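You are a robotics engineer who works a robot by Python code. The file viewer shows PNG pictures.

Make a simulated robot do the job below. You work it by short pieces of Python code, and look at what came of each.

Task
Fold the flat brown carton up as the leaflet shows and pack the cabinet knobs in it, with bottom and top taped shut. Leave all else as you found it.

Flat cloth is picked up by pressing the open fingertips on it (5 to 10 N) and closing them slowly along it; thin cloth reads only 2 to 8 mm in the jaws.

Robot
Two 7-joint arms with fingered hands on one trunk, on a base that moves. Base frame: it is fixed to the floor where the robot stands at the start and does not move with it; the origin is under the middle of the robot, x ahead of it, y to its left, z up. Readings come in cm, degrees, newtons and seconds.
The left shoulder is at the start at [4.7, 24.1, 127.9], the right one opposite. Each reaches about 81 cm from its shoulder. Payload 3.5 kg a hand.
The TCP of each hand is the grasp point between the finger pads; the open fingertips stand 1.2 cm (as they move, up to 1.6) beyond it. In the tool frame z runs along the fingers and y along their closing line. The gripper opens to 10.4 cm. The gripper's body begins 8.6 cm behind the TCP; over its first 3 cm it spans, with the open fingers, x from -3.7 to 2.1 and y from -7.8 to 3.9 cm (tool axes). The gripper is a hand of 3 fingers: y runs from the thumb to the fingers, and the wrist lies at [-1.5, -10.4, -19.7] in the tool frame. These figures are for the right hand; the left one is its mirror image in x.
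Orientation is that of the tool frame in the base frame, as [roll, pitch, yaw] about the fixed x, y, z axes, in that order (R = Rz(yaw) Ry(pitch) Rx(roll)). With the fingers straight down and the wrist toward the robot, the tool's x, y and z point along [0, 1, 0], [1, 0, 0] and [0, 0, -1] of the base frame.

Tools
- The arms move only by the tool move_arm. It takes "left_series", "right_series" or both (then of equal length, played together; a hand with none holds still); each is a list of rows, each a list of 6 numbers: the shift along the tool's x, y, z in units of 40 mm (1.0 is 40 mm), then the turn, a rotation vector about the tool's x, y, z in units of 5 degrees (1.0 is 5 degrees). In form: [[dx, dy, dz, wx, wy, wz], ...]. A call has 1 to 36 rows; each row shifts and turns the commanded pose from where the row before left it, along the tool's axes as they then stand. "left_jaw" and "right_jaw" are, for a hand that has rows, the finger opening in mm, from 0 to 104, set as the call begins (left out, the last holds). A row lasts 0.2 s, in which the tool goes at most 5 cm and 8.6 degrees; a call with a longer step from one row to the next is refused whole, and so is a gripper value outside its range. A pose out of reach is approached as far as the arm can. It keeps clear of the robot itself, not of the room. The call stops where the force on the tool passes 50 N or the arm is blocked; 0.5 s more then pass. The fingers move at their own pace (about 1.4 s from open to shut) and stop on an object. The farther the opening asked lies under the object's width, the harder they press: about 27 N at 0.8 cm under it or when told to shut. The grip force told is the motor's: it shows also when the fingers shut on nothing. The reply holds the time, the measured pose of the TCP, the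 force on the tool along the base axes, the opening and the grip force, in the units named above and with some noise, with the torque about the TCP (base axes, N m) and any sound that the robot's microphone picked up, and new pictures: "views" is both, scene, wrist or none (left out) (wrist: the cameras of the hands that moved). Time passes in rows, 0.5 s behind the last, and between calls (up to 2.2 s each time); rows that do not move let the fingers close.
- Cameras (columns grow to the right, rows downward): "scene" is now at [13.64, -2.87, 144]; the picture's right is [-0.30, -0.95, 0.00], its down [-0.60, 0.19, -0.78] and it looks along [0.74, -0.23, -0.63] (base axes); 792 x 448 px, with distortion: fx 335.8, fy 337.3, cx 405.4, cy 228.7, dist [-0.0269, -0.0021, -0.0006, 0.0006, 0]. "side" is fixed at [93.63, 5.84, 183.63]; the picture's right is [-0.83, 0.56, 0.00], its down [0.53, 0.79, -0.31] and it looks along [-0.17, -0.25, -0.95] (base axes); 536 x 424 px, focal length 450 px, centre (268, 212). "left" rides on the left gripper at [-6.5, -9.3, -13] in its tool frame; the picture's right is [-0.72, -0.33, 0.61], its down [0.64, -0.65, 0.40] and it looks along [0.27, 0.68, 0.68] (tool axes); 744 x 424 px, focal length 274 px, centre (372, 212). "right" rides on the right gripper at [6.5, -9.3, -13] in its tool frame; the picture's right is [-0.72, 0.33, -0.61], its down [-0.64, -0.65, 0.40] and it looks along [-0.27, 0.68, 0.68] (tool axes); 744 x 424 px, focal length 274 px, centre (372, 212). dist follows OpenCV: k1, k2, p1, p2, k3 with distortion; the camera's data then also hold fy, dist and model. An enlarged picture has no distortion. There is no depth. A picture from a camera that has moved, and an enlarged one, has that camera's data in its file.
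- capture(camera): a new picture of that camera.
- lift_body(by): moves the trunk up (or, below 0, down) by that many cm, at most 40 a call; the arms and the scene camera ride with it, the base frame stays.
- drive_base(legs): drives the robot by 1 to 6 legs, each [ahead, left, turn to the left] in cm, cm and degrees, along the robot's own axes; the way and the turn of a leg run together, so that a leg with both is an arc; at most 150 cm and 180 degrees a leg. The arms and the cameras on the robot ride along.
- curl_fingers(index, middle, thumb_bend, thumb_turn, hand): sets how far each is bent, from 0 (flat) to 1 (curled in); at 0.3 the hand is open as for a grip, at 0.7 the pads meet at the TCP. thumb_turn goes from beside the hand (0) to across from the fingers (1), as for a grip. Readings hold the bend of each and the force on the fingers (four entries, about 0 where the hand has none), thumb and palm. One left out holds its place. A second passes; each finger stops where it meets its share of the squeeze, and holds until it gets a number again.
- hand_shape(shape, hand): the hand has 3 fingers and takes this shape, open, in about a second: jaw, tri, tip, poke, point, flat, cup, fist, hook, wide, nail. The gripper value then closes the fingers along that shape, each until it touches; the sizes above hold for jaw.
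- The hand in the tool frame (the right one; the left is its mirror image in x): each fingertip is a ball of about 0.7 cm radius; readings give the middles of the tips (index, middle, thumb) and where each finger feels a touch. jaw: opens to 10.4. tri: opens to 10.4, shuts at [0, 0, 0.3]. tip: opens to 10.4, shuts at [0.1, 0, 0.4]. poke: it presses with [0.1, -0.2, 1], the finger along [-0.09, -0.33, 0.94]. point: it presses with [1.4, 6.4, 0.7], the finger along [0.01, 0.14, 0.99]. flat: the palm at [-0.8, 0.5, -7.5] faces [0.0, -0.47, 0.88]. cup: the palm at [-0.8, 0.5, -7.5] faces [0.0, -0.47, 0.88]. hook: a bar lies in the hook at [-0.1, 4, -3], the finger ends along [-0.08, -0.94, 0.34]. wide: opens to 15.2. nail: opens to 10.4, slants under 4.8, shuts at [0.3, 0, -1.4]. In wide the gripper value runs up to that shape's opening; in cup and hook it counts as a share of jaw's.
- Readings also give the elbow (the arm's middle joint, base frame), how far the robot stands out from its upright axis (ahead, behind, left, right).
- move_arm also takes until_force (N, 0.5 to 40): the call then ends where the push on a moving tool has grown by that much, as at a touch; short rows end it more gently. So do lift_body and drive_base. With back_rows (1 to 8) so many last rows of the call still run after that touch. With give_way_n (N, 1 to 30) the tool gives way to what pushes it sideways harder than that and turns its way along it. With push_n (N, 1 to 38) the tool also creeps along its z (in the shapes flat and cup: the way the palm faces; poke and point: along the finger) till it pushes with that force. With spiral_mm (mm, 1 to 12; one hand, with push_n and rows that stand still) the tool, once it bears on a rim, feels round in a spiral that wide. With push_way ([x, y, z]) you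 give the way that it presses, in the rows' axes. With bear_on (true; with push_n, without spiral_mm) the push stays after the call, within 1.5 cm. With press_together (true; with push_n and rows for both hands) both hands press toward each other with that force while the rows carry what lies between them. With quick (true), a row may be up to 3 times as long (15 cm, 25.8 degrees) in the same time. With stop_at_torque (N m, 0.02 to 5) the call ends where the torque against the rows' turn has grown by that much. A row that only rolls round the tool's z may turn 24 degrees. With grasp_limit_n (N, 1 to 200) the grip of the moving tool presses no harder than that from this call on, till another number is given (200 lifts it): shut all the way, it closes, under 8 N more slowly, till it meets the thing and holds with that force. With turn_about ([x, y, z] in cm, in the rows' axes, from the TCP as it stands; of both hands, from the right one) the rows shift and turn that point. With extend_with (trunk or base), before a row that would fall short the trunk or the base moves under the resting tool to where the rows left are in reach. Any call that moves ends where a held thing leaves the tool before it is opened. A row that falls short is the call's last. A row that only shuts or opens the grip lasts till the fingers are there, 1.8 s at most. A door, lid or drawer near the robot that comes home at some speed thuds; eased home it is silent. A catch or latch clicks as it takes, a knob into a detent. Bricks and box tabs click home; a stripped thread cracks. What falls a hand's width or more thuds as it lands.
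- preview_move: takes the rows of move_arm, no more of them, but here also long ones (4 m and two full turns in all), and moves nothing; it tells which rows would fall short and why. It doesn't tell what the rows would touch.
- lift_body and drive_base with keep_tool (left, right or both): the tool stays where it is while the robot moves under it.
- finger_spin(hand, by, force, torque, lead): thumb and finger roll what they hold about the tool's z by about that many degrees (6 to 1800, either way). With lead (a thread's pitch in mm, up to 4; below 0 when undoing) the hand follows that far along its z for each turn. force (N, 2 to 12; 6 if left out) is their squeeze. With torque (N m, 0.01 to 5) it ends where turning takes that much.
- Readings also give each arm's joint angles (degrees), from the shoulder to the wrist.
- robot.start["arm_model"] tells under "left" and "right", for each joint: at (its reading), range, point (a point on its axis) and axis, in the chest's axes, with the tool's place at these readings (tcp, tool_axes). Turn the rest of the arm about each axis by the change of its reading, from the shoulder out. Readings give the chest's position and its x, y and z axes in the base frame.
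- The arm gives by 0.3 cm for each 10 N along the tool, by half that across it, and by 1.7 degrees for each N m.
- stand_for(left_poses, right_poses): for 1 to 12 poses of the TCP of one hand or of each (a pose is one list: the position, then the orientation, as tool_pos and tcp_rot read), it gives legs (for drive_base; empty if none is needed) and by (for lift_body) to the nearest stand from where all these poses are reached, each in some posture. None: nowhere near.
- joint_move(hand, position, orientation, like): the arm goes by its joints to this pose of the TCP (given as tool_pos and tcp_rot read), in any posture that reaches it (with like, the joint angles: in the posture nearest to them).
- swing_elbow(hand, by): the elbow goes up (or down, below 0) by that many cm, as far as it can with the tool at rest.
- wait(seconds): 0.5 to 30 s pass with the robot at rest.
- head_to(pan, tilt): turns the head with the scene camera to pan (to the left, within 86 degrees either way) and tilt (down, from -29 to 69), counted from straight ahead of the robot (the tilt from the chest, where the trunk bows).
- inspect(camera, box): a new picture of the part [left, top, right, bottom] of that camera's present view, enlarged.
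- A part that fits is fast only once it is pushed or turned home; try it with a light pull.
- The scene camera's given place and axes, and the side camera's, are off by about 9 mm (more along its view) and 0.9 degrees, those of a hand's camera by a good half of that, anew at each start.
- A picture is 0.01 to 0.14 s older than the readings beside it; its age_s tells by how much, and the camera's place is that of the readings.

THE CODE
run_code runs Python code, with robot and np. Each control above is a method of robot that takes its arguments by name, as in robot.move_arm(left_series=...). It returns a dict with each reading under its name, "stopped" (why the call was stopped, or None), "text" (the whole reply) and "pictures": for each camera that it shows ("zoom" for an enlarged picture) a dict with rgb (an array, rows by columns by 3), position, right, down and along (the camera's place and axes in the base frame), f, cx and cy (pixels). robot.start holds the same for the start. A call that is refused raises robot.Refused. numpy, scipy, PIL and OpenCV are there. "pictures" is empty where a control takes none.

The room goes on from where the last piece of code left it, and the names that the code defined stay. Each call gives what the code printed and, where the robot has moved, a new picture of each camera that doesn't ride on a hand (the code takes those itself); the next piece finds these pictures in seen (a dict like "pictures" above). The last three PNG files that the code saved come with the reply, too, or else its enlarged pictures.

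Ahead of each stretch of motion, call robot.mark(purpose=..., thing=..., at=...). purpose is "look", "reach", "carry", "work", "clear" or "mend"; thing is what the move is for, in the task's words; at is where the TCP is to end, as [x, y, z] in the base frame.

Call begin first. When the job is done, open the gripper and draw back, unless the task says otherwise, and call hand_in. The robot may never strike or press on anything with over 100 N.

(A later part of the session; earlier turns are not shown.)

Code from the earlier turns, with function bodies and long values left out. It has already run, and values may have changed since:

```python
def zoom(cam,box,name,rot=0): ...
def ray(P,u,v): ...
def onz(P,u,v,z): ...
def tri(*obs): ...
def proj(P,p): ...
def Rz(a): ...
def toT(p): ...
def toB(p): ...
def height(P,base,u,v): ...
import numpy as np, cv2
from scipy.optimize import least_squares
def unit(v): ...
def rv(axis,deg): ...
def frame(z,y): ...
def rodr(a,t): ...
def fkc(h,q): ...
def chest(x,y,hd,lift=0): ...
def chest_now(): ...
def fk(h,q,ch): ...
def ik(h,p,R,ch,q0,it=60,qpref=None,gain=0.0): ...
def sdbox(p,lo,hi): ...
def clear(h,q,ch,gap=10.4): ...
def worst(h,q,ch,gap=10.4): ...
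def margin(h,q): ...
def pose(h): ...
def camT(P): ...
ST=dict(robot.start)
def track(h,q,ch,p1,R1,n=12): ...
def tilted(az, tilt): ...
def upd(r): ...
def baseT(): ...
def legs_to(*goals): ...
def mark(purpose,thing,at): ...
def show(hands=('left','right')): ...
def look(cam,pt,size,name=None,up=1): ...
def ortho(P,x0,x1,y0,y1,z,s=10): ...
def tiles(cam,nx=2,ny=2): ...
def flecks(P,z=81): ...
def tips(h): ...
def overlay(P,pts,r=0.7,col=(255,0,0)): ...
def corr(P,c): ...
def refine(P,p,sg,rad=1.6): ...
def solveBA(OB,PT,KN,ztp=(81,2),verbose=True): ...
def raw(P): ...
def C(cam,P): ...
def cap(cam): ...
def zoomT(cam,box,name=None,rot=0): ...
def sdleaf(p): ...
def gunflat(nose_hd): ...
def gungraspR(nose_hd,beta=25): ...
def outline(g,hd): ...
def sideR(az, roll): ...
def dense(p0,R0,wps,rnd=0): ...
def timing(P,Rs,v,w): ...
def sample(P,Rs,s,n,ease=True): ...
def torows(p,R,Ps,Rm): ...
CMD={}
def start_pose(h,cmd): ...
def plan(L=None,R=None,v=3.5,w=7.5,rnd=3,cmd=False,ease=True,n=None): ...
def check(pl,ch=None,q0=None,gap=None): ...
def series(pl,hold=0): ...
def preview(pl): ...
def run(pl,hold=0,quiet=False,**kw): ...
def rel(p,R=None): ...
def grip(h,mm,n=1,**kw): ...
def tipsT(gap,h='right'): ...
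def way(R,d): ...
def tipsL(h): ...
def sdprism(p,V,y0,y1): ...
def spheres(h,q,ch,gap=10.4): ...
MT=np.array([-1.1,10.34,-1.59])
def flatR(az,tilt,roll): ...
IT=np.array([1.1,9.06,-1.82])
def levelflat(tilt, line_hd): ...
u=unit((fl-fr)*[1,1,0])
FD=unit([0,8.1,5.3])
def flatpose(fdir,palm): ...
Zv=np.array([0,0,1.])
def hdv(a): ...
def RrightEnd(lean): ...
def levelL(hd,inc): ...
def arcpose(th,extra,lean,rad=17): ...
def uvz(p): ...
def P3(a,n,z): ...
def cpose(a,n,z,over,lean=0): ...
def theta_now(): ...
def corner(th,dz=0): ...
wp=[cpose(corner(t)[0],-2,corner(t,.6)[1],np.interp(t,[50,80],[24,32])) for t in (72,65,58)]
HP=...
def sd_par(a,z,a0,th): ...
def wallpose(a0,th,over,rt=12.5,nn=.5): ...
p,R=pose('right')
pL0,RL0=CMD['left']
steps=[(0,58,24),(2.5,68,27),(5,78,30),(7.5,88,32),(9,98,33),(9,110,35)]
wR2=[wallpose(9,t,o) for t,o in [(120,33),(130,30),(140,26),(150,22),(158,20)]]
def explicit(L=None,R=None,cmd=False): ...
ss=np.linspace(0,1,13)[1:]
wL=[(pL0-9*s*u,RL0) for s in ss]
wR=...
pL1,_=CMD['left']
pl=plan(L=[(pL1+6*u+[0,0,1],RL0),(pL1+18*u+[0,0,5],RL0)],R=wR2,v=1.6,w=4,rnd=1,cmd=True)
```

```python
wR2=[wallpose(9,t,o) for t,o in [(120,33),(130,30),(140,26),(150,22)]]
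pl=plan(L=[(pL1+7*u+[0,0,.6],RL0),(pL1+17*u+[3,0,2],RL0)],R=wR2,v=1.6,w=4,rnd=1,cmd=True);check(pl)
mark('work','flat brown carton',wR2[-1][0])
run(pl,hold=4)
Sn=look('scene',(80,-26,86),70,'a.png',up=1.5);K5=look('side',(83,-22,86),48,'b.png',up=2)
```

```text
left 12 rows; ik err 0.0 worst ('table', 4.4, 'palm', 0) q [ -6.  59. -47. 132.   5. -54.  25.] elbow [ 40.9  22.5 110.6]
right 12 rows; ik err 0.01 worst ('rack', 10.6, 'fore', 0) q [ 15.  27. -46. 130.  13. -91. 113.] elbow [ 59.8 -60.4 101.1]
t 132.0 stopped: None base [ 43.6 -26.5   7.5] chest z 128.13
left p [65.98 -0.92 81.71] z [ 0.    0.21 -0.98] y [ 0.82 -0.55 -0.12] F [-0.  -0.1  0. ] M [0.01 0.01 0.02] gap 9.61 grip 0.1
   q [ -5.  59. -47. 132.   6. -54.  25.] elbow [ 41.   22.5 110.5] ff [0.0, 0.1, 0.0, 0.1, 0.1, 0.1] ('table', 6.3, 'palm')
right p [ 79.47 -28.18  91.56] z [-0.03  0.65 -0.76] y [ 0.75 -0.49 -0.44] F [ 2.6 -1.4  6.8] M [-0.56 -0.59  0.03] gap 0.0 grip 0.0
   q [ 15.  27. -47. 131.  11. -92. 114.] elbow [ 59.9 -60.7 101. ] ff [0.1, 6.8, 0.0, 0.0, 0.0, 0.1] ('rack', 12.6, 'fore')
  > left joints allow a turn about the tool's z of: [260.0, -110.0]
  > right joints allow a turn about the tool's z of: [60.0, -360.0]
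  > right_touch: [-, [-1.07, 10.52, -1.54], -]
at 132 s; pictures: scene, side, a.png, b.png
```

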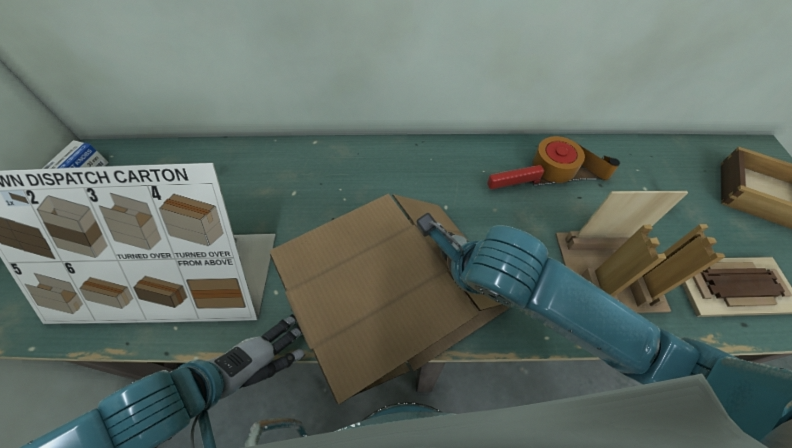

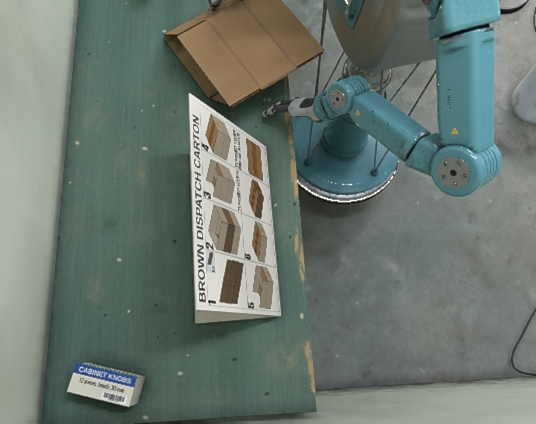

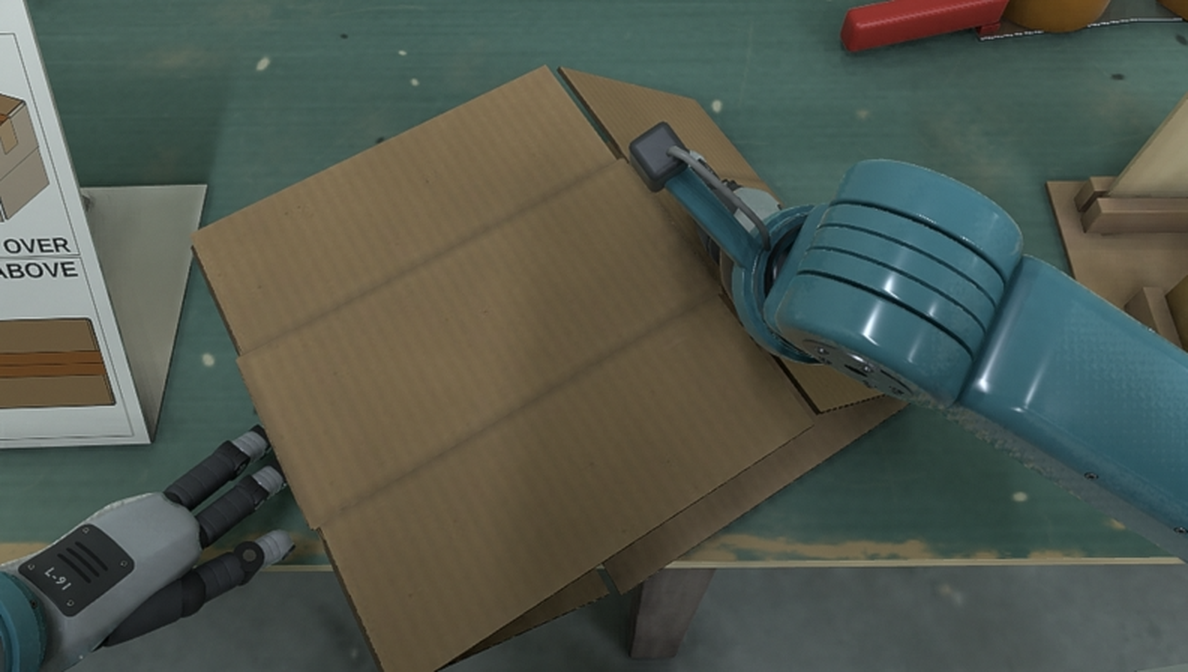

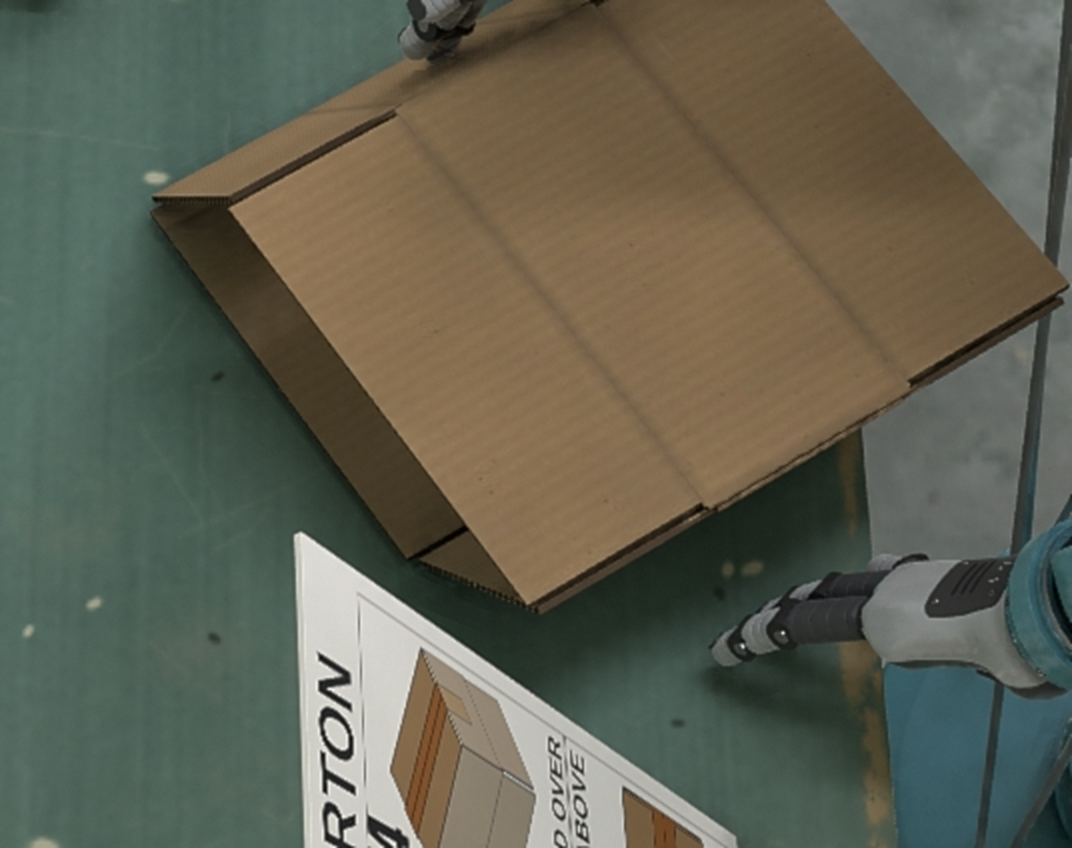

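```python
for n,o in dict(TLfar=[(K5,527,600),(Sn,192,235)],TRfar=[(K5,229,208),(Sn,547,66)],TLnear=[(K5,912,387),(Sn,315,529)]).items():
    p,e=tri(*o);print(n,p,uvz(p),e)
print('BL',uvz(onz(K5,409,557,80.4)),'BR',uvz(onz(K5,151,213,80.4)),'BLnear',uvz(onz(Sn,619,594,80.4)),uvz(tips('right')[1]))
```

```text
TLfar [83.37 -3.41 92.63] [-6.4  12.86 12.43] [0.13, 0.13]
TRfar [ 95.4  -23.17  92.53] [16.71 13.96 12.33] [0.14, 0.14]
TLnear [ 67.22 -12.59  92.61] [-6.07 -5.72 12.41] [0.03, 0.03]
BL [ 5.51 13.43  0.2 ] BR [28.64 14.56  0.2 ] BLnear [  6.36 -13.55   0.2 ] [23.22  0.68  7.69]
at 132 s; pictures: none, as the robot has not moved
```

```python
a0=5.1
wp=[wallpose(a0,t,o) for t,o in [(132,26),(124,30)]]+[cpose(a0+corner(t)[0],-1.5,corner(t,.3)[1],o) for t,o in [(112,34),(100,33),(90,32),(80,31),(72,28)]]
pl=plan(R=wp,v=1.5,w=4,rnd=1,cmd=True);check(pl)
mark('work','flat brown carton',wp[-1][0])
run(pl,hold=4)
Sn=look('scene',(82,-28,88),70,'a.png',up=1.5);K5=look('side',(83,-22,88),48,'b.png',up=2)
```

```text
right 14 rows; ik err 0.0 worst ('rack', 9.7, 'fore', 13) q [ 18.  43. -30. 128.  30. -87. 102.] elbow [ 61.7 -67.7 106.1]
t 135.7 stopped: None base [ 43.6 -26.5   7.5] chest z 128.2
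right p [ 87.09 -39.73  94.64] z [-0.01  0.58 -0.81] y [ 0.77 -0.52 -0.38] F [-0.2  0.2 -0.2] M [-0.02 -0.01 -0.02] gap 0.0 grip 0.1
   q [ 18.  42. -30. 128.  30. -87. 102.] elbow [ 61.6 -67.8 105.8] ff [0.1, 0.0, 0.0, 0.0, 0.0, 0.0] ('rack', 9.8, 'fore')
  > right joints allow a turn about the tool's z of: [80.0, -70.0]
at 136 s; pictures: scene, side, a.png, b.png
```

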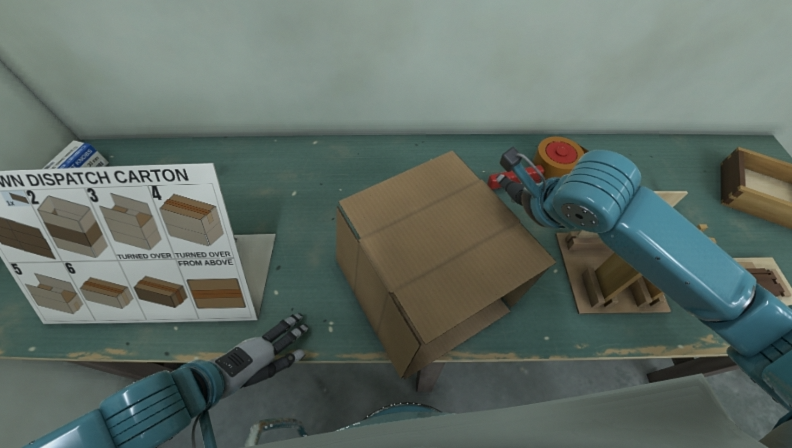

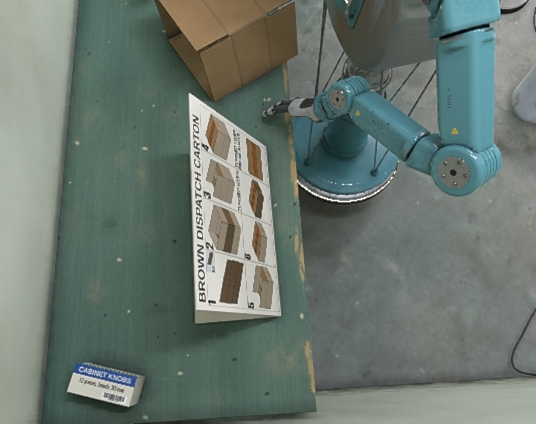

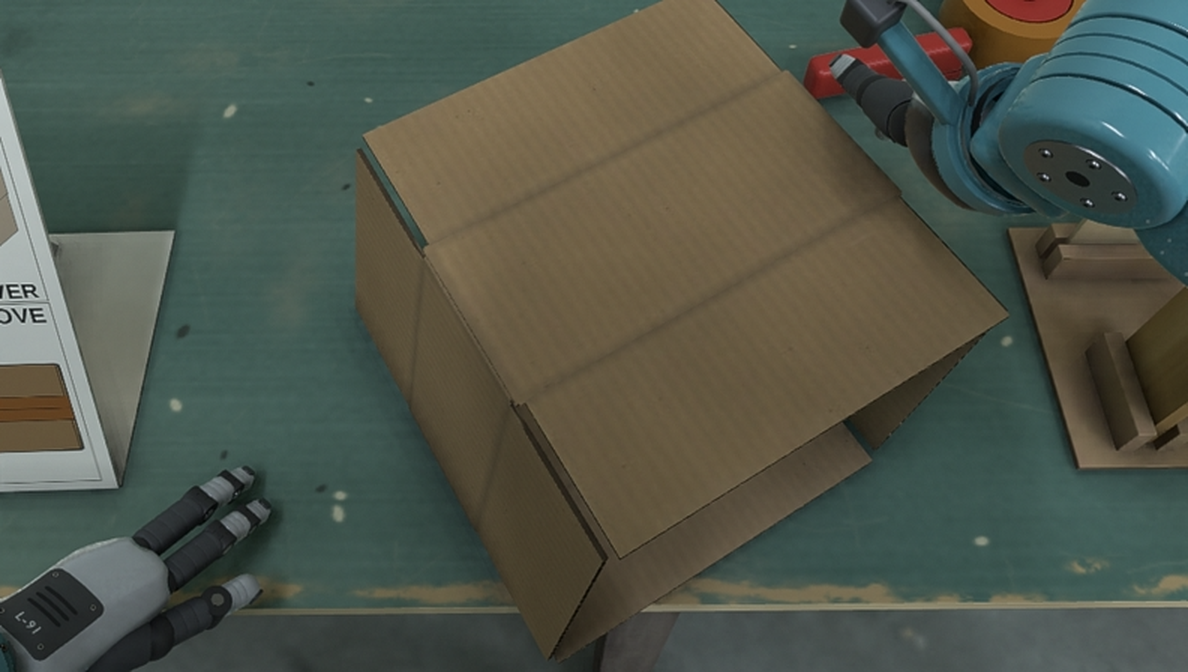

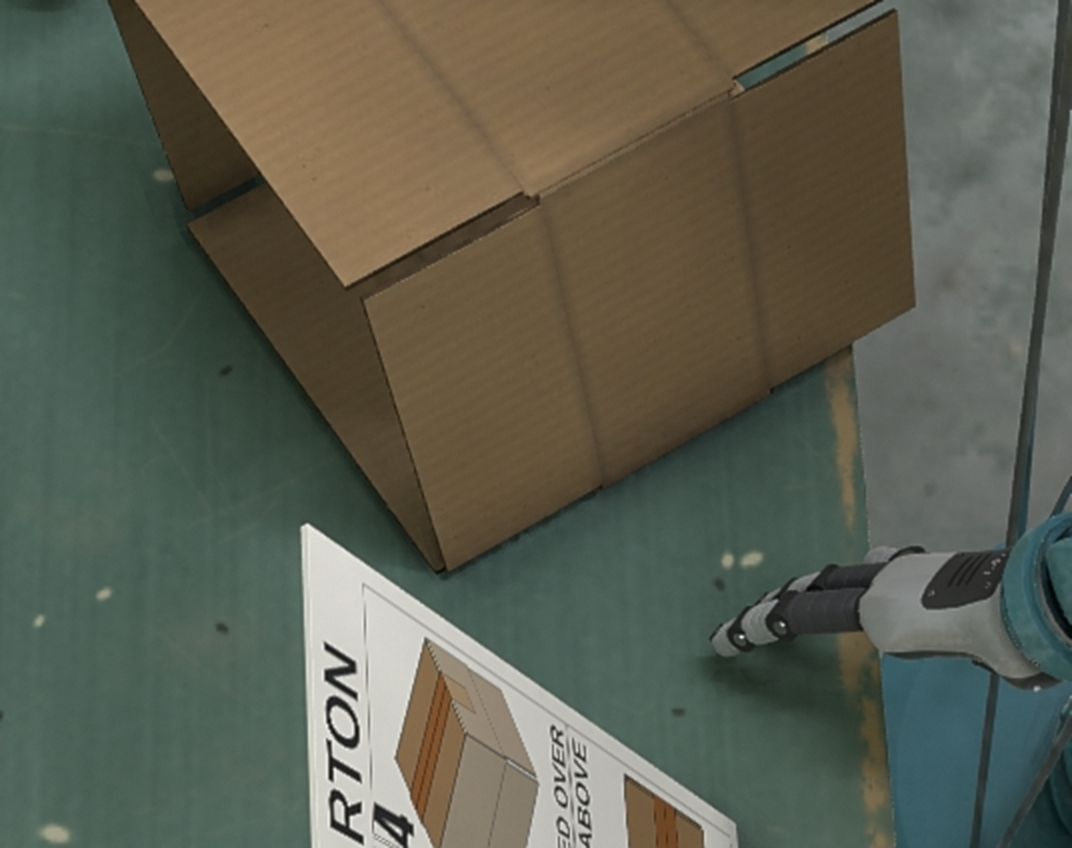

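```python
TLf=tri((K5,537,199),(Sn,425,253))[0];TLn=tri((K5,735,88),(Sn,514,403))[0];TLff=tri((K5,346,287),(Sn,363,135))[0]
BLf=onz(K5,441,571,80.4);BRf=onz(K5,187,224,80.4);BRn=onz(Sn,871,461,80.4);BLn=onz(Sn,556,660,80.4)
TRf=onz(Sn,786,71,TLf[2]);TRn=onz(Sn,902,195,TLf[2])
for n in 'TLf TLn TLff TRf TRn BLf BRf BRn BLn'.split(): print(n,eval(n),uvz(eval(n)))
u2=unit(((BLf-BRf)+(BLn-BRn)+(TLf-TRf)+(TLn-TRn))*[1,1,0]);print(np.degrees(np.arctan2(u2[1],u2[0])))
cb=(BLf+BRf+BRn+BLn)/4;ct=(TLf+TLn+TRf+TRn)/4;cc=(cb+ct)/2;print(cb,ct,cc,np.degrees(np.arctan2(ct[2]-cb[2],(ct-cb)@-u2)))
```

```text
TLf [ 82.29 -18.99  97.14] [ 6.76  4.45 16.94]
TLn [ 73.84 -23.81  97.41] [ 6.95 -5.28 17.21]
TLff [ 90.09 -15.02  97.23] [ 7.01 13.2  17.03]
TRf [ 94.59 -39.53  97.14] [30.68  5.43 16.94]
TRn [ 85.69 -44.66  97.14] [30.93 -4.85 16.94]
BLf [ 88.33 -12.31  80.4 ] [ 3.79 12.96  0.2 ]
BRf [100.29 -32.44  80.4 ] [27.19 13.83  0.2 ]
BRn [ 76.6  -45.74  80.4 ] [ 27.52 -13.35   0.2 ]
BLn [ 65.11 -25.65  80.4 ] [  4.39 -13.83   0.2 ]
120.25425143502883
[ 82.58 -29.03  80.4 ] [ 84.1  -31.75  97.2 ] [ 83.34 -30.39  88.8 ] 79.51464916426318
at 136 s; pictures: none, as the robot has not moved
```

```python
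MT=np.array([-1.1,10.49,-1.76]);IT=np.array([1.1,9.2,-1.98]);MTL=MT*[-1,1,1];ITL=IT*[-1,1,1]
def flat_on(h,nout,wdir,toe):
    # flat hand with both tips on a plane of outward normal nout, fingers along wdir (in the plane), toed in
    nout=unit(nout);w=unit(wdir-nout*(wdir@nout));t=np.radians(toe);f=w*np.cos(t)-nout*np.sin(t)
    R0=flatpose(f,-nout);d=(MT-IT) if h=='right' else (MTL-ITL)
    ro=least_squares(lambda r:(rv(f,r[0])@R0@d)@nout,[0]).x[0]
    return rv(f,ro)@R0
def mid(h): return (MT+IT)/2 if h=='right' else (MTL+ITL)/2
n2=np.array([u2[1],-u2[0],0]);th=np.radians(79.5);nL=u2*np.sin(th)+Zv*np.cos(th);ew=-u2*np.cos(th)+Zv*np.sin(th)
cc=np.array([83.45,-30.35,88.7])
def holdposes(lean,toeL,toeR,gap):
    w=-ew*np.cos(np.radians(lean))+n2*np.sin(np.radians(lean))
    RL_=flat_on('left',nL,w,toeL);RR_=flat_on('right',-nL,w,toeR)
    pl_=cc+11.95*u2-.4*ew+nL*(.6+gap)-RL_@mid('left');pr_=cc-11.95*u2+.4*ew-nL*(.6+gap)-RR_@mid('right')
    return (pl_,RL_),(pr_,RR_)
def rigid(pose_,c0,c1,M): p,R=pose_;return c1+M@(p-c0),M@R
ch=chest_now()
def turnM(ang,yaw): 
    ax=np.cross(-Zv,n2);return Rz(np.radians(yaw))@rv(ax,ang)
c1=np.array([84,-24,93.9])
for lean,tL,tR in [(12,30,18),(5,35,18),(20,30,18)]:
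    HL,HR=holdposes(lean,tL,tR,-.6);print('lean',lean)
    for h,H in (('left',HL),('right',HR)):
        q,e=track(h,np.array(ST[h+'_joint angles']),ch,*H,14);print(h,q.round(),round(e,2),worst(h,q,ch),fk(h,q,ch)[2][3])
        for ang,yaw,c in [(15,-3,cc+[0,2,6]),(45,-10,cc+[.3,5,10]),(75,-18,c1+[0,0,3.5]),(90,-20,c1)]:
            q,e=track(h,q,ch,*rigid(H,cc,c,turnM(ang,yaw)),6);print('    ',ang,q.round(),round(e,2),worst(h,q,ch),fk(h,q,ch)[2][3])
```

```text
lean 12
left [ -8.  -6. -26. 133.  11. -91. 127.] 0.0 ('table', 14.6, 'palm') [41.94 -6.77 98.33]
     15 [ -8.  -1. -33. 144.   3. -91. 124.] 0.37 ('leaf', 19.2, 'palm') [41.16 -4.32 98.12]
     45 [ -1.  36. -55. 144. -19. -60. 145.] 2.74 ('leaf', 16.7, 'palm') [ 42.42  13.79 102.26]
     75 [-25.  28. -30. 125. -78.  -5. 171.] 0.0 ('leaf', 13.6, 'palm') [ 32.38   9.67 103.13]
     90 [-27.  -4.  -3. 101. -60.  44. 127.] 0.0 ('table', 6.7, 'palm') [ 32.24  -5.74 100.94]
right [ 25.  36. -14.  90.  90. -96.  88.] 0.0 ('rack', 4.5, 'fore') [ 64.97 -65.28 106.03]
     15 [ 13.  39.  -3. 109.  92. -87.  88.] 0.0 ('rack', 7.0, 'fore') [ 60.25 -67.33 105.18]
     45 [-12.  28.  10. 126.  89. -67.  62.] 0.0 ('rack', 5.2, 'wrist') [ 48.46 -64.48 101.83]
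     75 [-24.   7.  12. 114. 103. -61.   4.] 0.0 ('rack', 5.4, 'wrist') [ 40.47 -55.13 100.32]
     90 [-17.   0.  14.  92. 114. -72. -28.] 0.0 ('table', 1.1, 'wrist') [ 42.98 -51.53  98.99]
lean 5
left [ -4.   0. -22. 132.  27. -90. 130.] 0.0 ('table', 14.4, 'palm') [43.49 -3.09 97.83]
     15 [ -4.   4. -26. 144.  20. -92. 127.] 0.08 ('leaf', 18.0, 'palm') [43.3  -1.03 97.82]
     45 [ 10.  46. -57. 144.  -4. -57. 151.] 4.41 ('leaf', 14.3, 'palm') [ 46.41  18.56 105.7 ]
     75 [-13.  46. -44. 130. -54. -17. 162.] 0.0 ('leaf', 13.1, 'palm') [ 38.13  17.69 106.  ]
     90 [-28.   8.  -9. 108. -64.  33. 140.] 0.0 ('table', 8.7, 'palm') [ 31.32   0.1  101.18]
right [  32.   33.  -17.   84.   88. -102.   92.] 0.0 ('rack', 4.5, 'fore') [ 67.45 -63.48 106.49]
     15 [ 20.  37.  -6. 105.  91. -94.  94.] 0.0 ('rack', 6.9, 'fore') [ 62.97 -65.94 105.37]
     45 [ -7.  29.   9. 127.  86. -73.  74.] 0.0 ('rack', 7.4, 'wrist') [ 50.99 -64.69 101.8 ]
     75 [-24.   9.  12. 120.  96. -59.  18.] 0.0 ('rack', 5.2, 'wrist') [ 40.36 -56.32 100.62]
     90 [-21.   1.  14. 100. 109. -67. -17.] 0.0 ('table', 4.0, 'wrist') [ 41.34 -52.21  99.57]
lean 20
left [-14.  -6. -29. 135.   4. -83. 120.] 0.0 ('table', 14.2, 'palm') [38.8  -7.3  98.94]
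     15 [-16.   0. -36. 144.  -4. -80. 117.] 0.61 ('table', 18.6, 'palm') [37.39 -4.47 98.89]
     45 [-22.  24. -39. 144. -18. -44. 119.] 0.18 ('leaf', 18.0, 'palm') [ 33.46   7.24 101.64]
     75 [-29.  18. -22. 118. -37.  12. 119.] 0.0 ('table', 12.5, 'palm') [ 30.54   4.59 102.33]
     90 [-22.   6. -12.  92. -36.  43. 103.] 0.0 ('table', 4.5, 'palm') [34.16 -0.64 99.86]
right [ 18.  40. -12.  96.  93. -88.  82.] 0.0 ('rack', 4.2, 'fore') [ 62.1  -67.09 105.8 ]
     15 [  6.  40.  -1. 112.  95. -78.  80.] 0.0 ('rack', 6.5, 'fore') [ 57.17 -68.53 105.15]
     45 [-16.  26.  10. 123.  95. -61.  48.] 0.0 ('rack', 3.0, 'wrist') [ 46.2  -63.86 101.83]
     75 [-21.   4.  12. 106. 111. -65. -10.] 0.0 ('rack', 5.3, 'wrist') [ 41.31 -53.83  99.77]
     90 [-12.   0.  14.  81. 119. -79. -40.] 0.0 ('table', -2.1, 'wrist') [ 45.46 -51.08  98.36]
at 136 s; pictures: none, as the robot has not moved
```

```python
def simulate(h,q,ch,poses):
    mq=0;mm=999;wc=('',99,'');me=0;m6=999
    for p,R in poses:
        q2,e=ik(h,p,R,ch,q);mq=max(mq,np.abs(q2-q).max());q=q2;me=max(me,e);mm=min(mm,margin(h,q));m6=min(m6,abs(q[5]))
        c=worst(h,q,ch)
        if c[1]<wc[1]: wc=c
    return q,dict(step=round(mq),margin=round(mm),err=round(me,2),min6=round(m6),worst=wc)
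def turnpath(c1,yaw1,n=20):
    out=[]
    for s in np.linspace(0,1,n+1)[1:]:
        ang=90*np.clip((s-.08)/.84,0,1);a=np.radians(ang);k=np.clip(s/.6,0,1);k=k*k*(3-2*k)
        c=cc+(c1-cc)*k;c[2]=80.2+13.7*np.sin(a)+8.5*np.cos(a)+2.2*min(1,s/.08,(1-s)/.08)
        out.append((c,turnM(ang,yaw1*k)))
    return out
b0=baseT()
for lf in (0,5):
  for lean,tL,tR in [(5,30,18),(5,42,18),(0,36,22)]:
    for c1,yw in [(np.array([88,-22,93.9]),-24),(np.array([90,-24,93.9]),-28)]:
        ch=chest(*b0,lf);HL,HR=holdposes(lean,tL,tR,-.6);tp=turnpath(c1,yw);print(lf,lean,tL,tR,c1,yw)
        for h,H in (('left',HL),('right',HR)):
            q,e=track(h,np.array(ST[h+'_joint angles']),ch,*H,14)
            q,info=simulate(h,q,ch,[rigid(H,cc,c,M) for c,M in tp]);print('    ',h,q.round(),info)
```

```text
0 5 30 18 [ 88.  -22.   93.9] -24
     left [  3.  42. -54. 102.  51.  27.  58.] {'step': 16, 'margin': 3, 'err': 0.0, 'min6': 5, 'worst': ('table', 6.4, 'wrist')}
     right [-18.   7.   2.  99. 115. -52. -22.] {'step': 17, 'margin': 10, 'err': 0.01, 'min6': 36, 'worst': ('table', 4.0, 'wrist')}
0 5 30 18 [ 90.  -24.   93.9] -28
     left [ 18.  43. -68.  98.  58.  30.  58.] {'step': 28, 'margin': 7, 'err': 0.01, 'min6': 11, 'worst': ('table', 5.1, 'wrist')}
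     right [-19.   6.   4.  99. 117. -50. -22.] {'step': 18, 'margin': 10, 'err': 0.01, 'min6': 33, 'worst': ('table', 4.0, 'wrist')}
0 5 42 18 [ 88.  -22.   93.9] -24
     left [-14.  16.  -6. 100. 110. -43. -30.] {'step': 17, 'margin': 6, 'err': 0.01, 'min6': 34, 'worst': ('leaf', 4.7, 'palm')}
     right [-18.   7.   2.  99. 115. -52. -22.] {'step': 17, 'margin': 10, 'err': 0.01, 'min6': 36, 'worst': ('table', 4.0, 'wrist')}
0 5 42 18 [ 90.  -24.   93.9] -28
     left [ -7.  14.  -7.  95. 106. -48. -27.] {'step': 15, 'margin': 8, 'err': 0.0, 'min6': 42, 'worst': ('leaf', 3.4, 'palm')}
     right [-19.   6.   4.  99. 117. -50. -22.] {'step': 18, 'margin': 10, 'err': 0.01, 'min6': 33, 'worst': ('table', 4.0, 'wrist')}
0 0 36 22 [ 88.  -22.   93.9] -24
     left [-17.  18. -11. 106. 111. -31. -21.] {'step': 25, 'margin': 6, 'err': 0.01, 'min6': 23, 'worst': ('leaf', 6.0, 'palm')}
     right [-18.   9.   4. 103. 107. -54. -10.] {'step': 14, 'margin': 7, 'err': 0.0, 'min6': 47, 'worst': ('rack', 5.0, 'wrist')}
0 0 36 22 [ 90.  -24.   93.9] -28
     left [-10.  15. -11. 101. 104. -37. -15.] {'step': 19, 'margin': 9, 'err': 0.01, 'min6': 33, 'worst': ('leaf', 5.3, 'palm')}
     right [-18.   8.   6. 103. 107. -52. -11.] {'step': 14, 'margin': 7, 'err': 0.0, 'min6': 44, 'worst': ('rack', 4.6, 'wrist')}
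5 5 30 18 [ 88.  -22.   93.9] -24
     left [  8.  39. -62.  89.  46.  36.  64.] {'step': 15, 'margin': 9, 'err': 0.0, 'min6': 6, 'worst': ('table', 6.4, 'wrist')}
     right [-14.   4.   4.  85. 118. -58. -31.] {'step': 16, 'margin': 16, 'err': 0.01, 'min6': 37, 'worst': ('table', 4.0, 'wrist')}
5 5 30 18 [ 90.  -24.   93.9] -28
     left [ 21.  38. -75.  84.  53.  39.  65.] {'step': 28, 'margin': 13, 'err': 0.0, 'min6': 11, 'worst': ('table', 5.1, 'wrist')}
     right [-14.   3.   6.  85. 119. -57. -32.] {'step': 17, 'margin': 16, 'err': 0.01, 'min6': 34, 'worst': ('table', 4.0, 'wrist')}
5 5 42 18 [ 88.  -22.   93.9] -24
     left [-11.  12.  -5.  87. 115. -49. -42.] {'step': 16, 'margin': 13, 'err': 0.01, 'min6': 34, 'worst': ('leaf', 4.7, 'palm')}
     right [-14.   4.   4.  85. 118. -58. -31.] {'step': 16, 'margin': 16, 'err': 0.01, 'min6': 37, 'worst': ('table', 4.0, 'wrist')}
5 5 42 18 [ 90.  -24.   93.9] -28
     left [ -4.  11.  -6.  81. 111. -52. -39.] {'step': 14, 'margin': 15, 'err': 0.0, 'min6': 41, 'worst': ('leaf', 3.4, 'palm')}
     right [-14.   3.   6.  85. 119. -57. -32.] {'step': 17, 'margin': 16, 'err': 0.01, 'min6': 34, 'worst': ('table', 4.0, 'wrist')}
5 0 36 22 [ 88.  -22.   93.9] -24
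     left [-15.  12.  -8.  93. 117. -39. -33.] {'step': 24, 'margin': 12, 'err': 0.01, 'min6': 22, 'worst': ('leaf', 6.0, 'palm')}
     right [-15.   7.   5.  90. 111. -58. -21.] {'step': 13, 'margin': 11, 'err': 0.0, 'min6': 47, 'worst': ('rack', 5.0, 'wrist')}
5 0 36 22 [ 90.  -24.   93.9] -28
     left [ -8.  10.  -9.  88. 111. -43. -29.] {'step': 19, 'margin': 15, 'err': 0.01, 'min6': 32, 'worst': ('leaf', 5.3, 'palm')}
     right [-15.   6.   7.  90. 111. -56. -22.] {'step': 14, 'margin': 11, 'err': 0.0, 'min6': 44, 'worst': ('rack', 4.6, 'wrist')}
at 136 s; pictures: none, as the robot has not moved
```

```python
def handpts(h,p,R,shape=None):
    s=np.array([1 if h=='right' else -1,1,1]);o=[]
    if (shape or ST[h+'_shape'])=='flat':
        o=[(p+R@(c*s),r) for c,r in HP]
    for c,r in [((-1,-6,-14),4),((-.6,-2,-10.5),3.4),((-.3,1,-8.5),2.2),((6.5,-9.3,-13),2.5),((-1.5,-10.4,-19.7),6)]: o.append((p+R@(np.array(c)*s),r))
    return o
def sd_sleeve(p):
    d=p-cc;a=-d@u2-d[2]/np.tan(th);return sdbox(np.array([a*np.sin(th),d@n2,d[2]]),(-11.8,-13.6,-8.5),(11.8,13.6,8.5))
def chk_obj(pl,sd):
    for h,(p,R,Ps,Rm) in pl.items():
        c=[min(sd(x)-r for x,r in handpts(h,p1,R1)) for p1,R1 in zip(Ps,Rm)];print(h,np.round(c,1))
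PAR=(2,40,21)
A3=holdposes(*PAR,3.0);A1=holdposes(*PAR,.7)
p,R=pose('left')
pl=plan(L=[A3[0],A1[0]],R=[A3[1],A1[1]],v=3,w=8,rnd=1.5);check(pl);chk_obj(pl,sd_sleeve);preview(pl)
```

```text
left 21 rows; ik err 0.0 worst ('table', 6.7, 'palm', 0) q [ -4.  12. -21. 132.  42. -82. 131.] elbow [43.1  3.1 98.2]
right 21 rows; ik err 0.01 worst ('rack', 4.7, 'fore', 20) q [  36.   33.  -18.   74.   90. -106.   87.] elbow [ 69.2 -62.9 107.5]
left [10.9 10.5 10.   9.6  9.3  9.   8.7  8.5  8.2  7.9  7.7  7.4  7.   6.6  6.2  5.6  5.   4.3  3.5  2.   0.5]
right [1.1 1.4 1.7 1.9 2.2 2.5 2.7 3.  3.3 3.5 3.8 4.  4.3 4.1 3.9 3.7 3.4 3.1 2.4 1.1 0.5]
every row is in reach
left fingertips at the last pose, as now bent (base frame): [[57.8, -54.9, 89.1], [55.7, -54.7, 87.7], [60.5, -53.4, 93.6]]
right fingertips at the last pose, as now bent (base frame): [[57.7, -82.5, 89.0], [55.5, -81.8, 88.1], [60.5, -84.5, 93.2]]
at 136 s; pictures: scene, side
```

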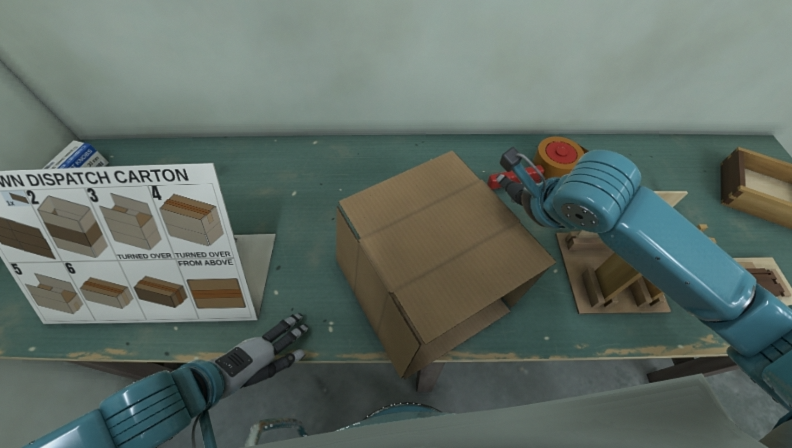

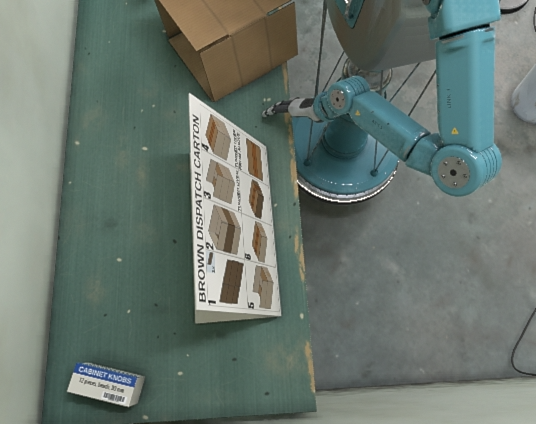

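```python
mark('reach','flat brown carton',A1[1][0])
run(pl,quiet=True)
H=holdposes(*PAR,-.6)
run(plan(L=[H[0]],R=[H[1]],v=.45,ease=False,rnd=0),hold=3)
print(ST['left_fingertips'],ST['right_fingertips'])
Sn=look('scene',(84,-30,90),70,'a.png',up=1.5)
```

```text
t 142.0 stopped: None base [ 43.6 -26.5   7.5] chest z 128.24
left p [ 76.79 -22.75  97.93] z [ 0.33 -0.94 -0.1 ] y [ 0.1   0.14 -0.98] F [-4.5  5.7  5.7] M [0.67 0.5  0.11] gap 9.61 grip 0.0
   q [ -1.  13. -24. 131.  40. -82. 134.] elbow [44.2  3.5 98.3] ff [0.8, 6.8, 0.1, 0.0, 0.0, 0.1] ('leaf', 14.0, 'cam')
right p [ 88.43 -39.07  98.83] z [-0.47  0.88 -0.05] y [ 0.04 -0.04 -1.  ] F [ 4.  -5.9 -0.4] M [-0.64 -0.34  0.02] gap 9.62 grip 0.0
   q [  38.   36.  -26.   78.   95. -100.   90.] elbow [ 69.  -64.4 108.7] ff [1.6, 5.3, 0.0, 0.0, 0.0, 0.0] ('rack', 5.7, 'fore')
  > left joints allow a turn about the tool's z of: [360.0, -60.0]
  > right joints allow a turn about the tool's z of: [40.0, -140.0]
  > left_touch: [[-1.35, 9.67, -1.81], [1.1, 10.78, -1.66], -]
  > right_touch: [[1.06, 9.56, -1.99], [-1.11, 10.73, -1.85], -]
[[-1.18, 9.6, -2.57], [1.18, 10.71, -2.14], [-4.15, 5.66, -4.74]] [[1.29, 9.6, -2.69], [-1.1, 10.82, -2.22], [4.15, 5.72, -4.73]]
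at 142 s; pictures: scene, side, a.png
```

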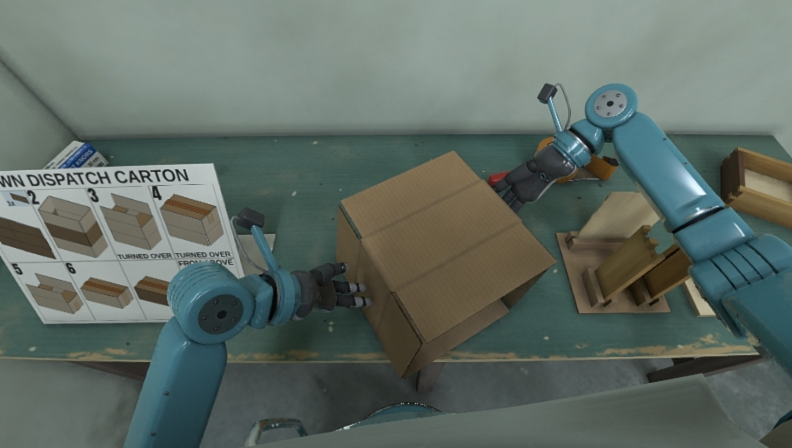

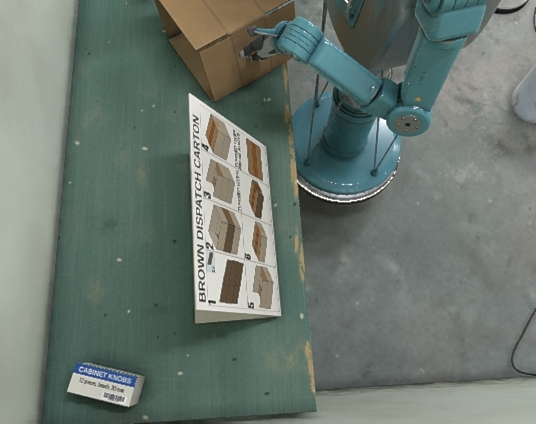

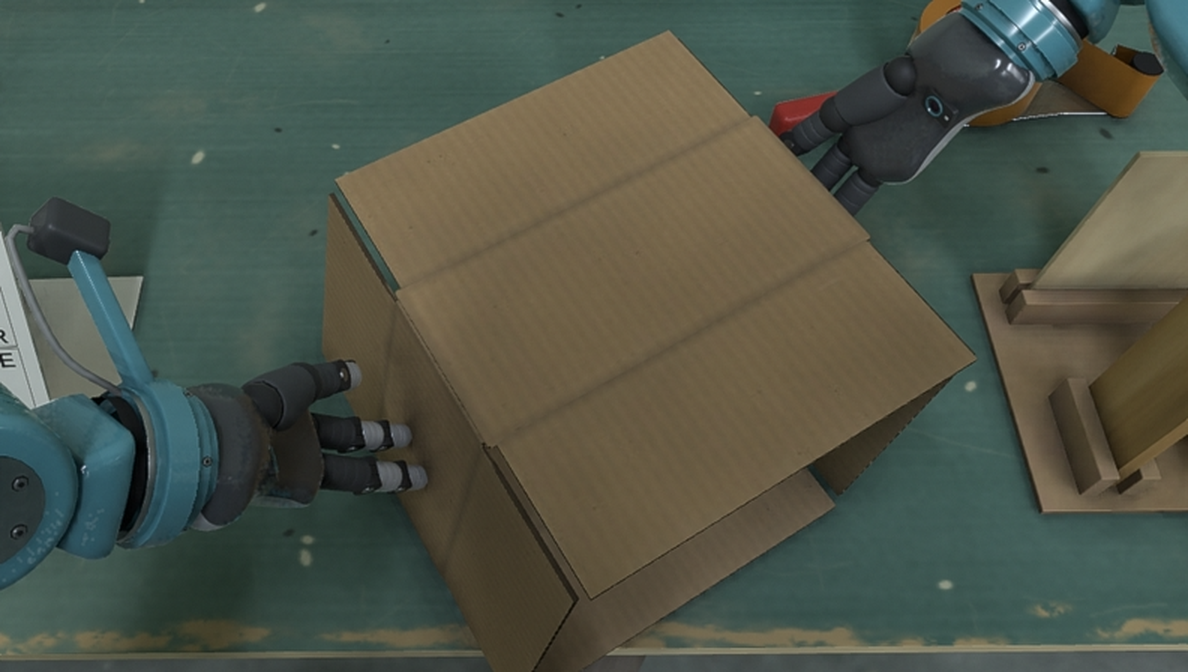

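```python
HLc,HRc=CMD['left'],CMD['right']
c1=np.array([89,-24,93.9]);tp=turnpath(c1,-25,n=30)
tp=tp[:28]
pl=explicit(L=[rigid(HLc,cc,c,M) for c,M in tp],R=[rigid(HRc,cc,c,M) for c,M in tp],cmd=True);check(pl);preview(pl)
```

```text
left 28 rows; ik err 0.01 worst ('leaf', 6.4, 'palm', 27) q [-11.  23. -16. 106. 111. -30. -21.] elbow [ 38.8   8.4 100.3]
right 28 rows; ik err 0.0 worst ('rack', 3.9, 'wrist', 27) q [-18.  13.   4. 104. 113. -51. -12.] elbow [ 43.5 -57.7  99.9]
every row is in reach
left fingertips at the last pose, as now bent (base frame): [[69.7, -54.5, 97.0], [71.1, -55.0, 94.8], [66.2, -51.3, 99.6]]
right fingertips at the last pose, as now bent (base frame): [[58.5, -77.0, 96.9], [59.8, -77.2, 94.6], [54.0, -77.2, 99.7]]
at 142 s; pictures: scene, side
```

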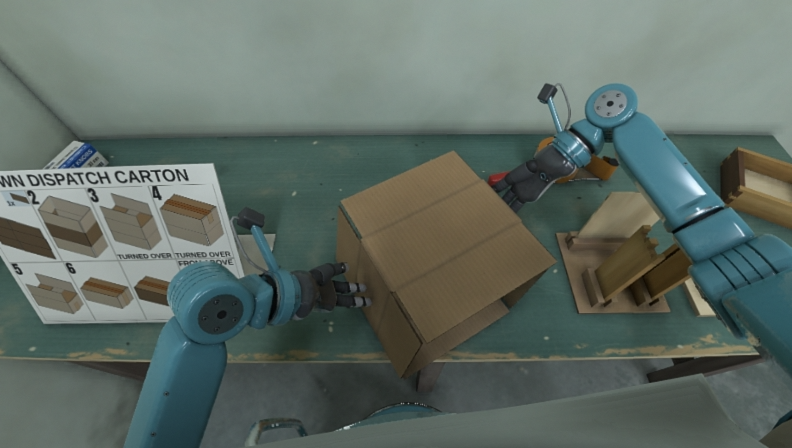

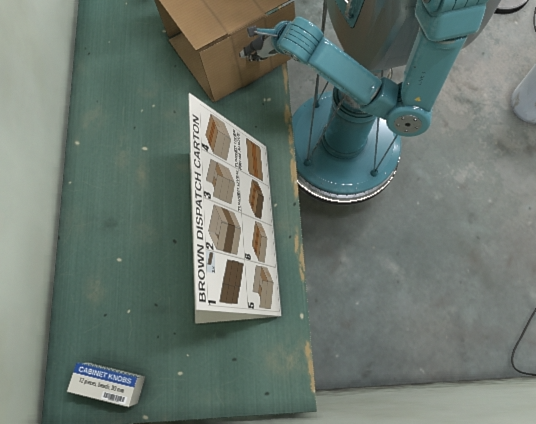

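```python
mark('carry','flat brown carton',pl['right'][2][-1])
run(pl,hold=2)
Sn=look('scene',(88,-24,98),70,'a.png',up=1.5);K5=look('side',(88,-24,95),52,'b.png',up=2)
```

```text
t 148.5 stopped: None base [ 43.6 -26.5   7.5] chest z 128.17
left p [ 78.93 -14.7   93.75] z [ 0.19 -0.96 -0.19] y [0.97 0.17 0.16] F [0.1 6.3 0.1] M [-0.07  0.06  0.72] gap 0.01 grip 0.0
   q [-12.  22. -15. 106. 110. -30. -21.] elbow [ 38.3   7.9 100.1] ff [0.3, 6.4, 0.1, 0.0, 0.0, 0.0] ('leaf', 6.1, 'palm')
right p [ 79.87 -35.13  95.63] z [-0.03  1.    0.03] y [1.   0.03 0.01] F [ 0.6 -6.2 -1.5] M [-0.04  0.06 -0.71] gap 0.0 grip 0.1
   q [-19.  12.   4. 106. 112. -49. -11.] elbow [ 43.  -57.2  99.9] ff [0.1, 6.8, 0.1, 0.0, 0.1, 0.0] ('rack', 4.3, 'wrist')
  > left joints allow a turn about the tool's z of: [160.0, -10.0]
  > right joints allow a turn about the tool's z of: [210.0, -150.0]
  > left_touch: [[-1.31, 9.54, -1.9], [1.03, 10.59, -1.34], -]
  > right_touch: [-, [-1.08, 10.49, -1.53], -]
at 148 s; pictures: scene, side, a.png, b.png
```

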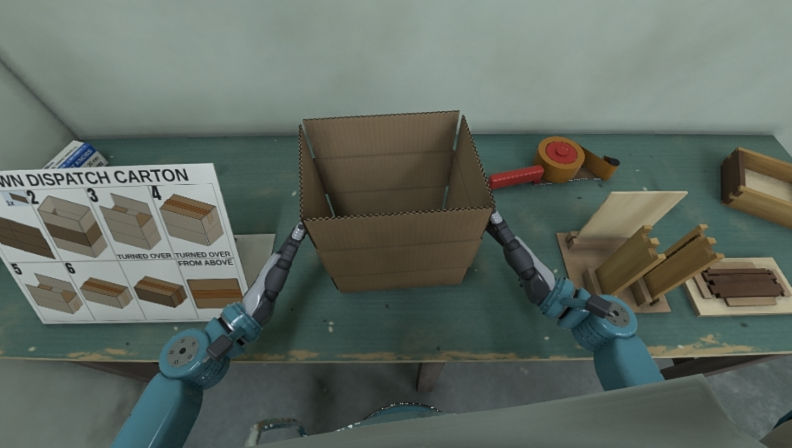

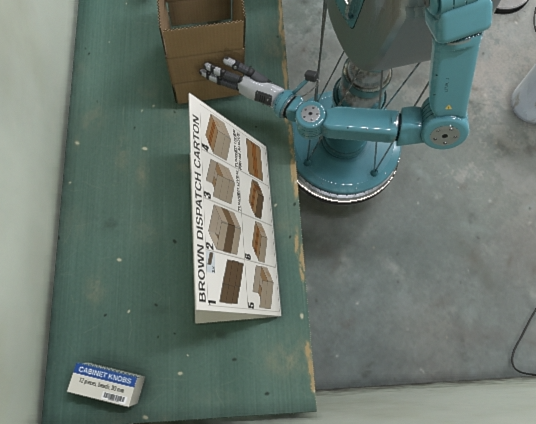

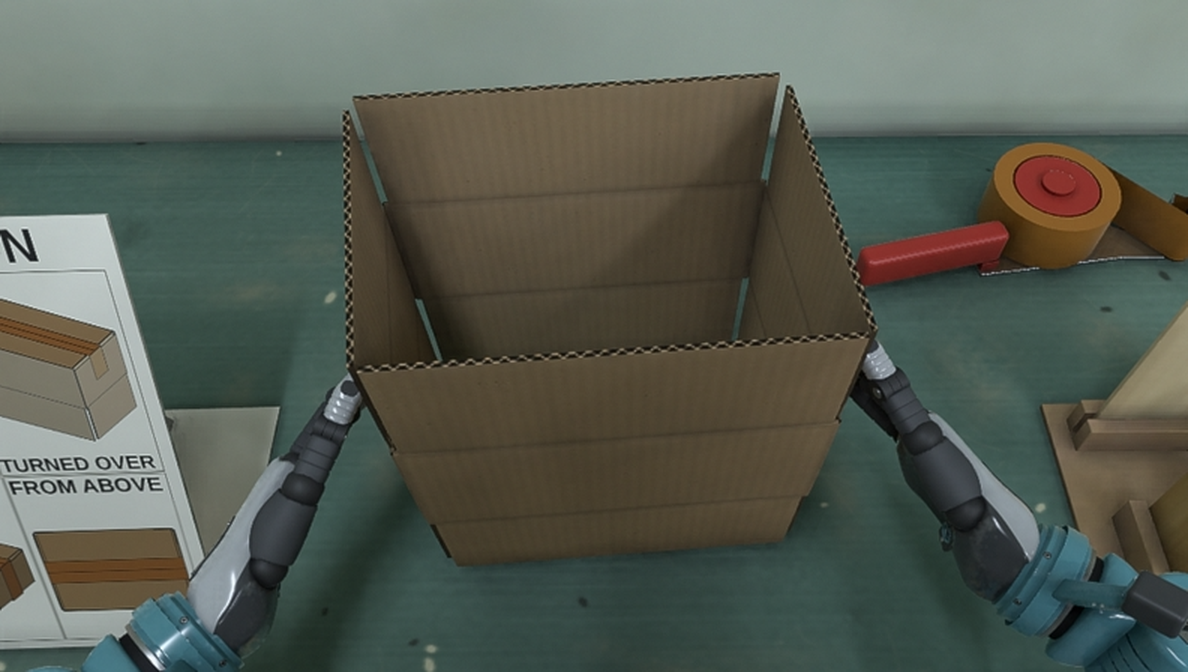

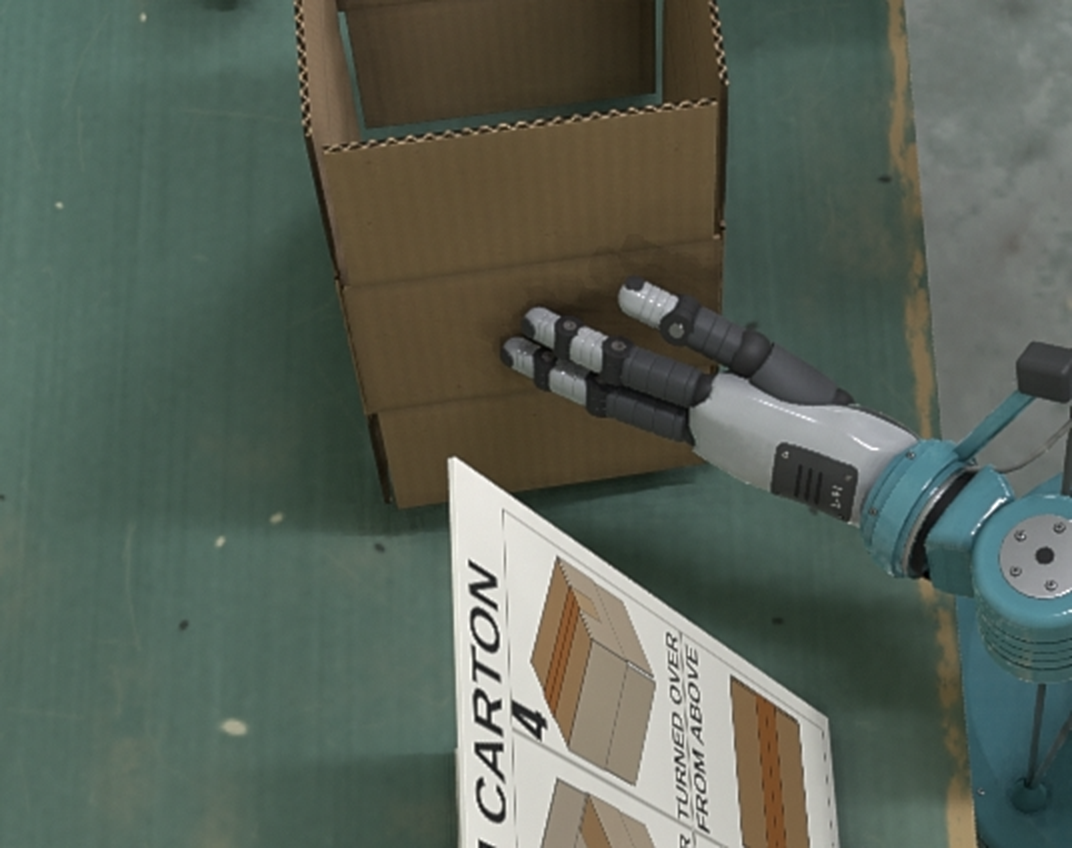

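```python
A=tri((K5,323,150),(Sn,346,111));B=tri((K5,716,102),(Sn,351,366));print(A,B)
zt=(A[0][2]+B[0][2])/2
for n,uv in dict(farL=(354,97),farR=(779,73),nearL=(358,370),nearR=(868,334),rfar=(790,87),rnear=(875,330)).items(): print(n,onz(Sn,*uv,zt+(.3 if n[0]!='r' else 0)))
print(tri((K5,344,286),(Sn,385,204)),tri((K5,722,235),(Sn,395,452)))
print(tips('left'),tips('right'))
```

```text
(array([ 94.99, -10.86, 109.2 ]), [0.12, 0.12]) (array([ 79.05, -13.34, 108.08]), [0.04, 0.04])
farL [ 96.28 -10.97 108.94]
farR [ 98.08 -34.4  108.94]
nearL [ 78.19 -13.99 108.94]
nearR [ 79.94 -36.66 108.94]
rfar [ 97.27 -34.98 108.64]
rnear [ 80.39 -37.11 108.64]
(array([ 96.07, -10.81, 100.89]), [0.08, 0.08]) (array([ 79.26, -13.42,  99.64]), [0.01, 0.01])
[[ 87.71 -10.96  96.84]
 [ 88.95 -10.97  94.73]
 [ 83.01 -10.09  99.57]] [[ 89.47 -37.25  96.85]
 [ 90.52 -36.62  94.65]
 [ 85.71 -39.8   99.67]]
at 148 s; pictures: none, as the robot has not moved
```

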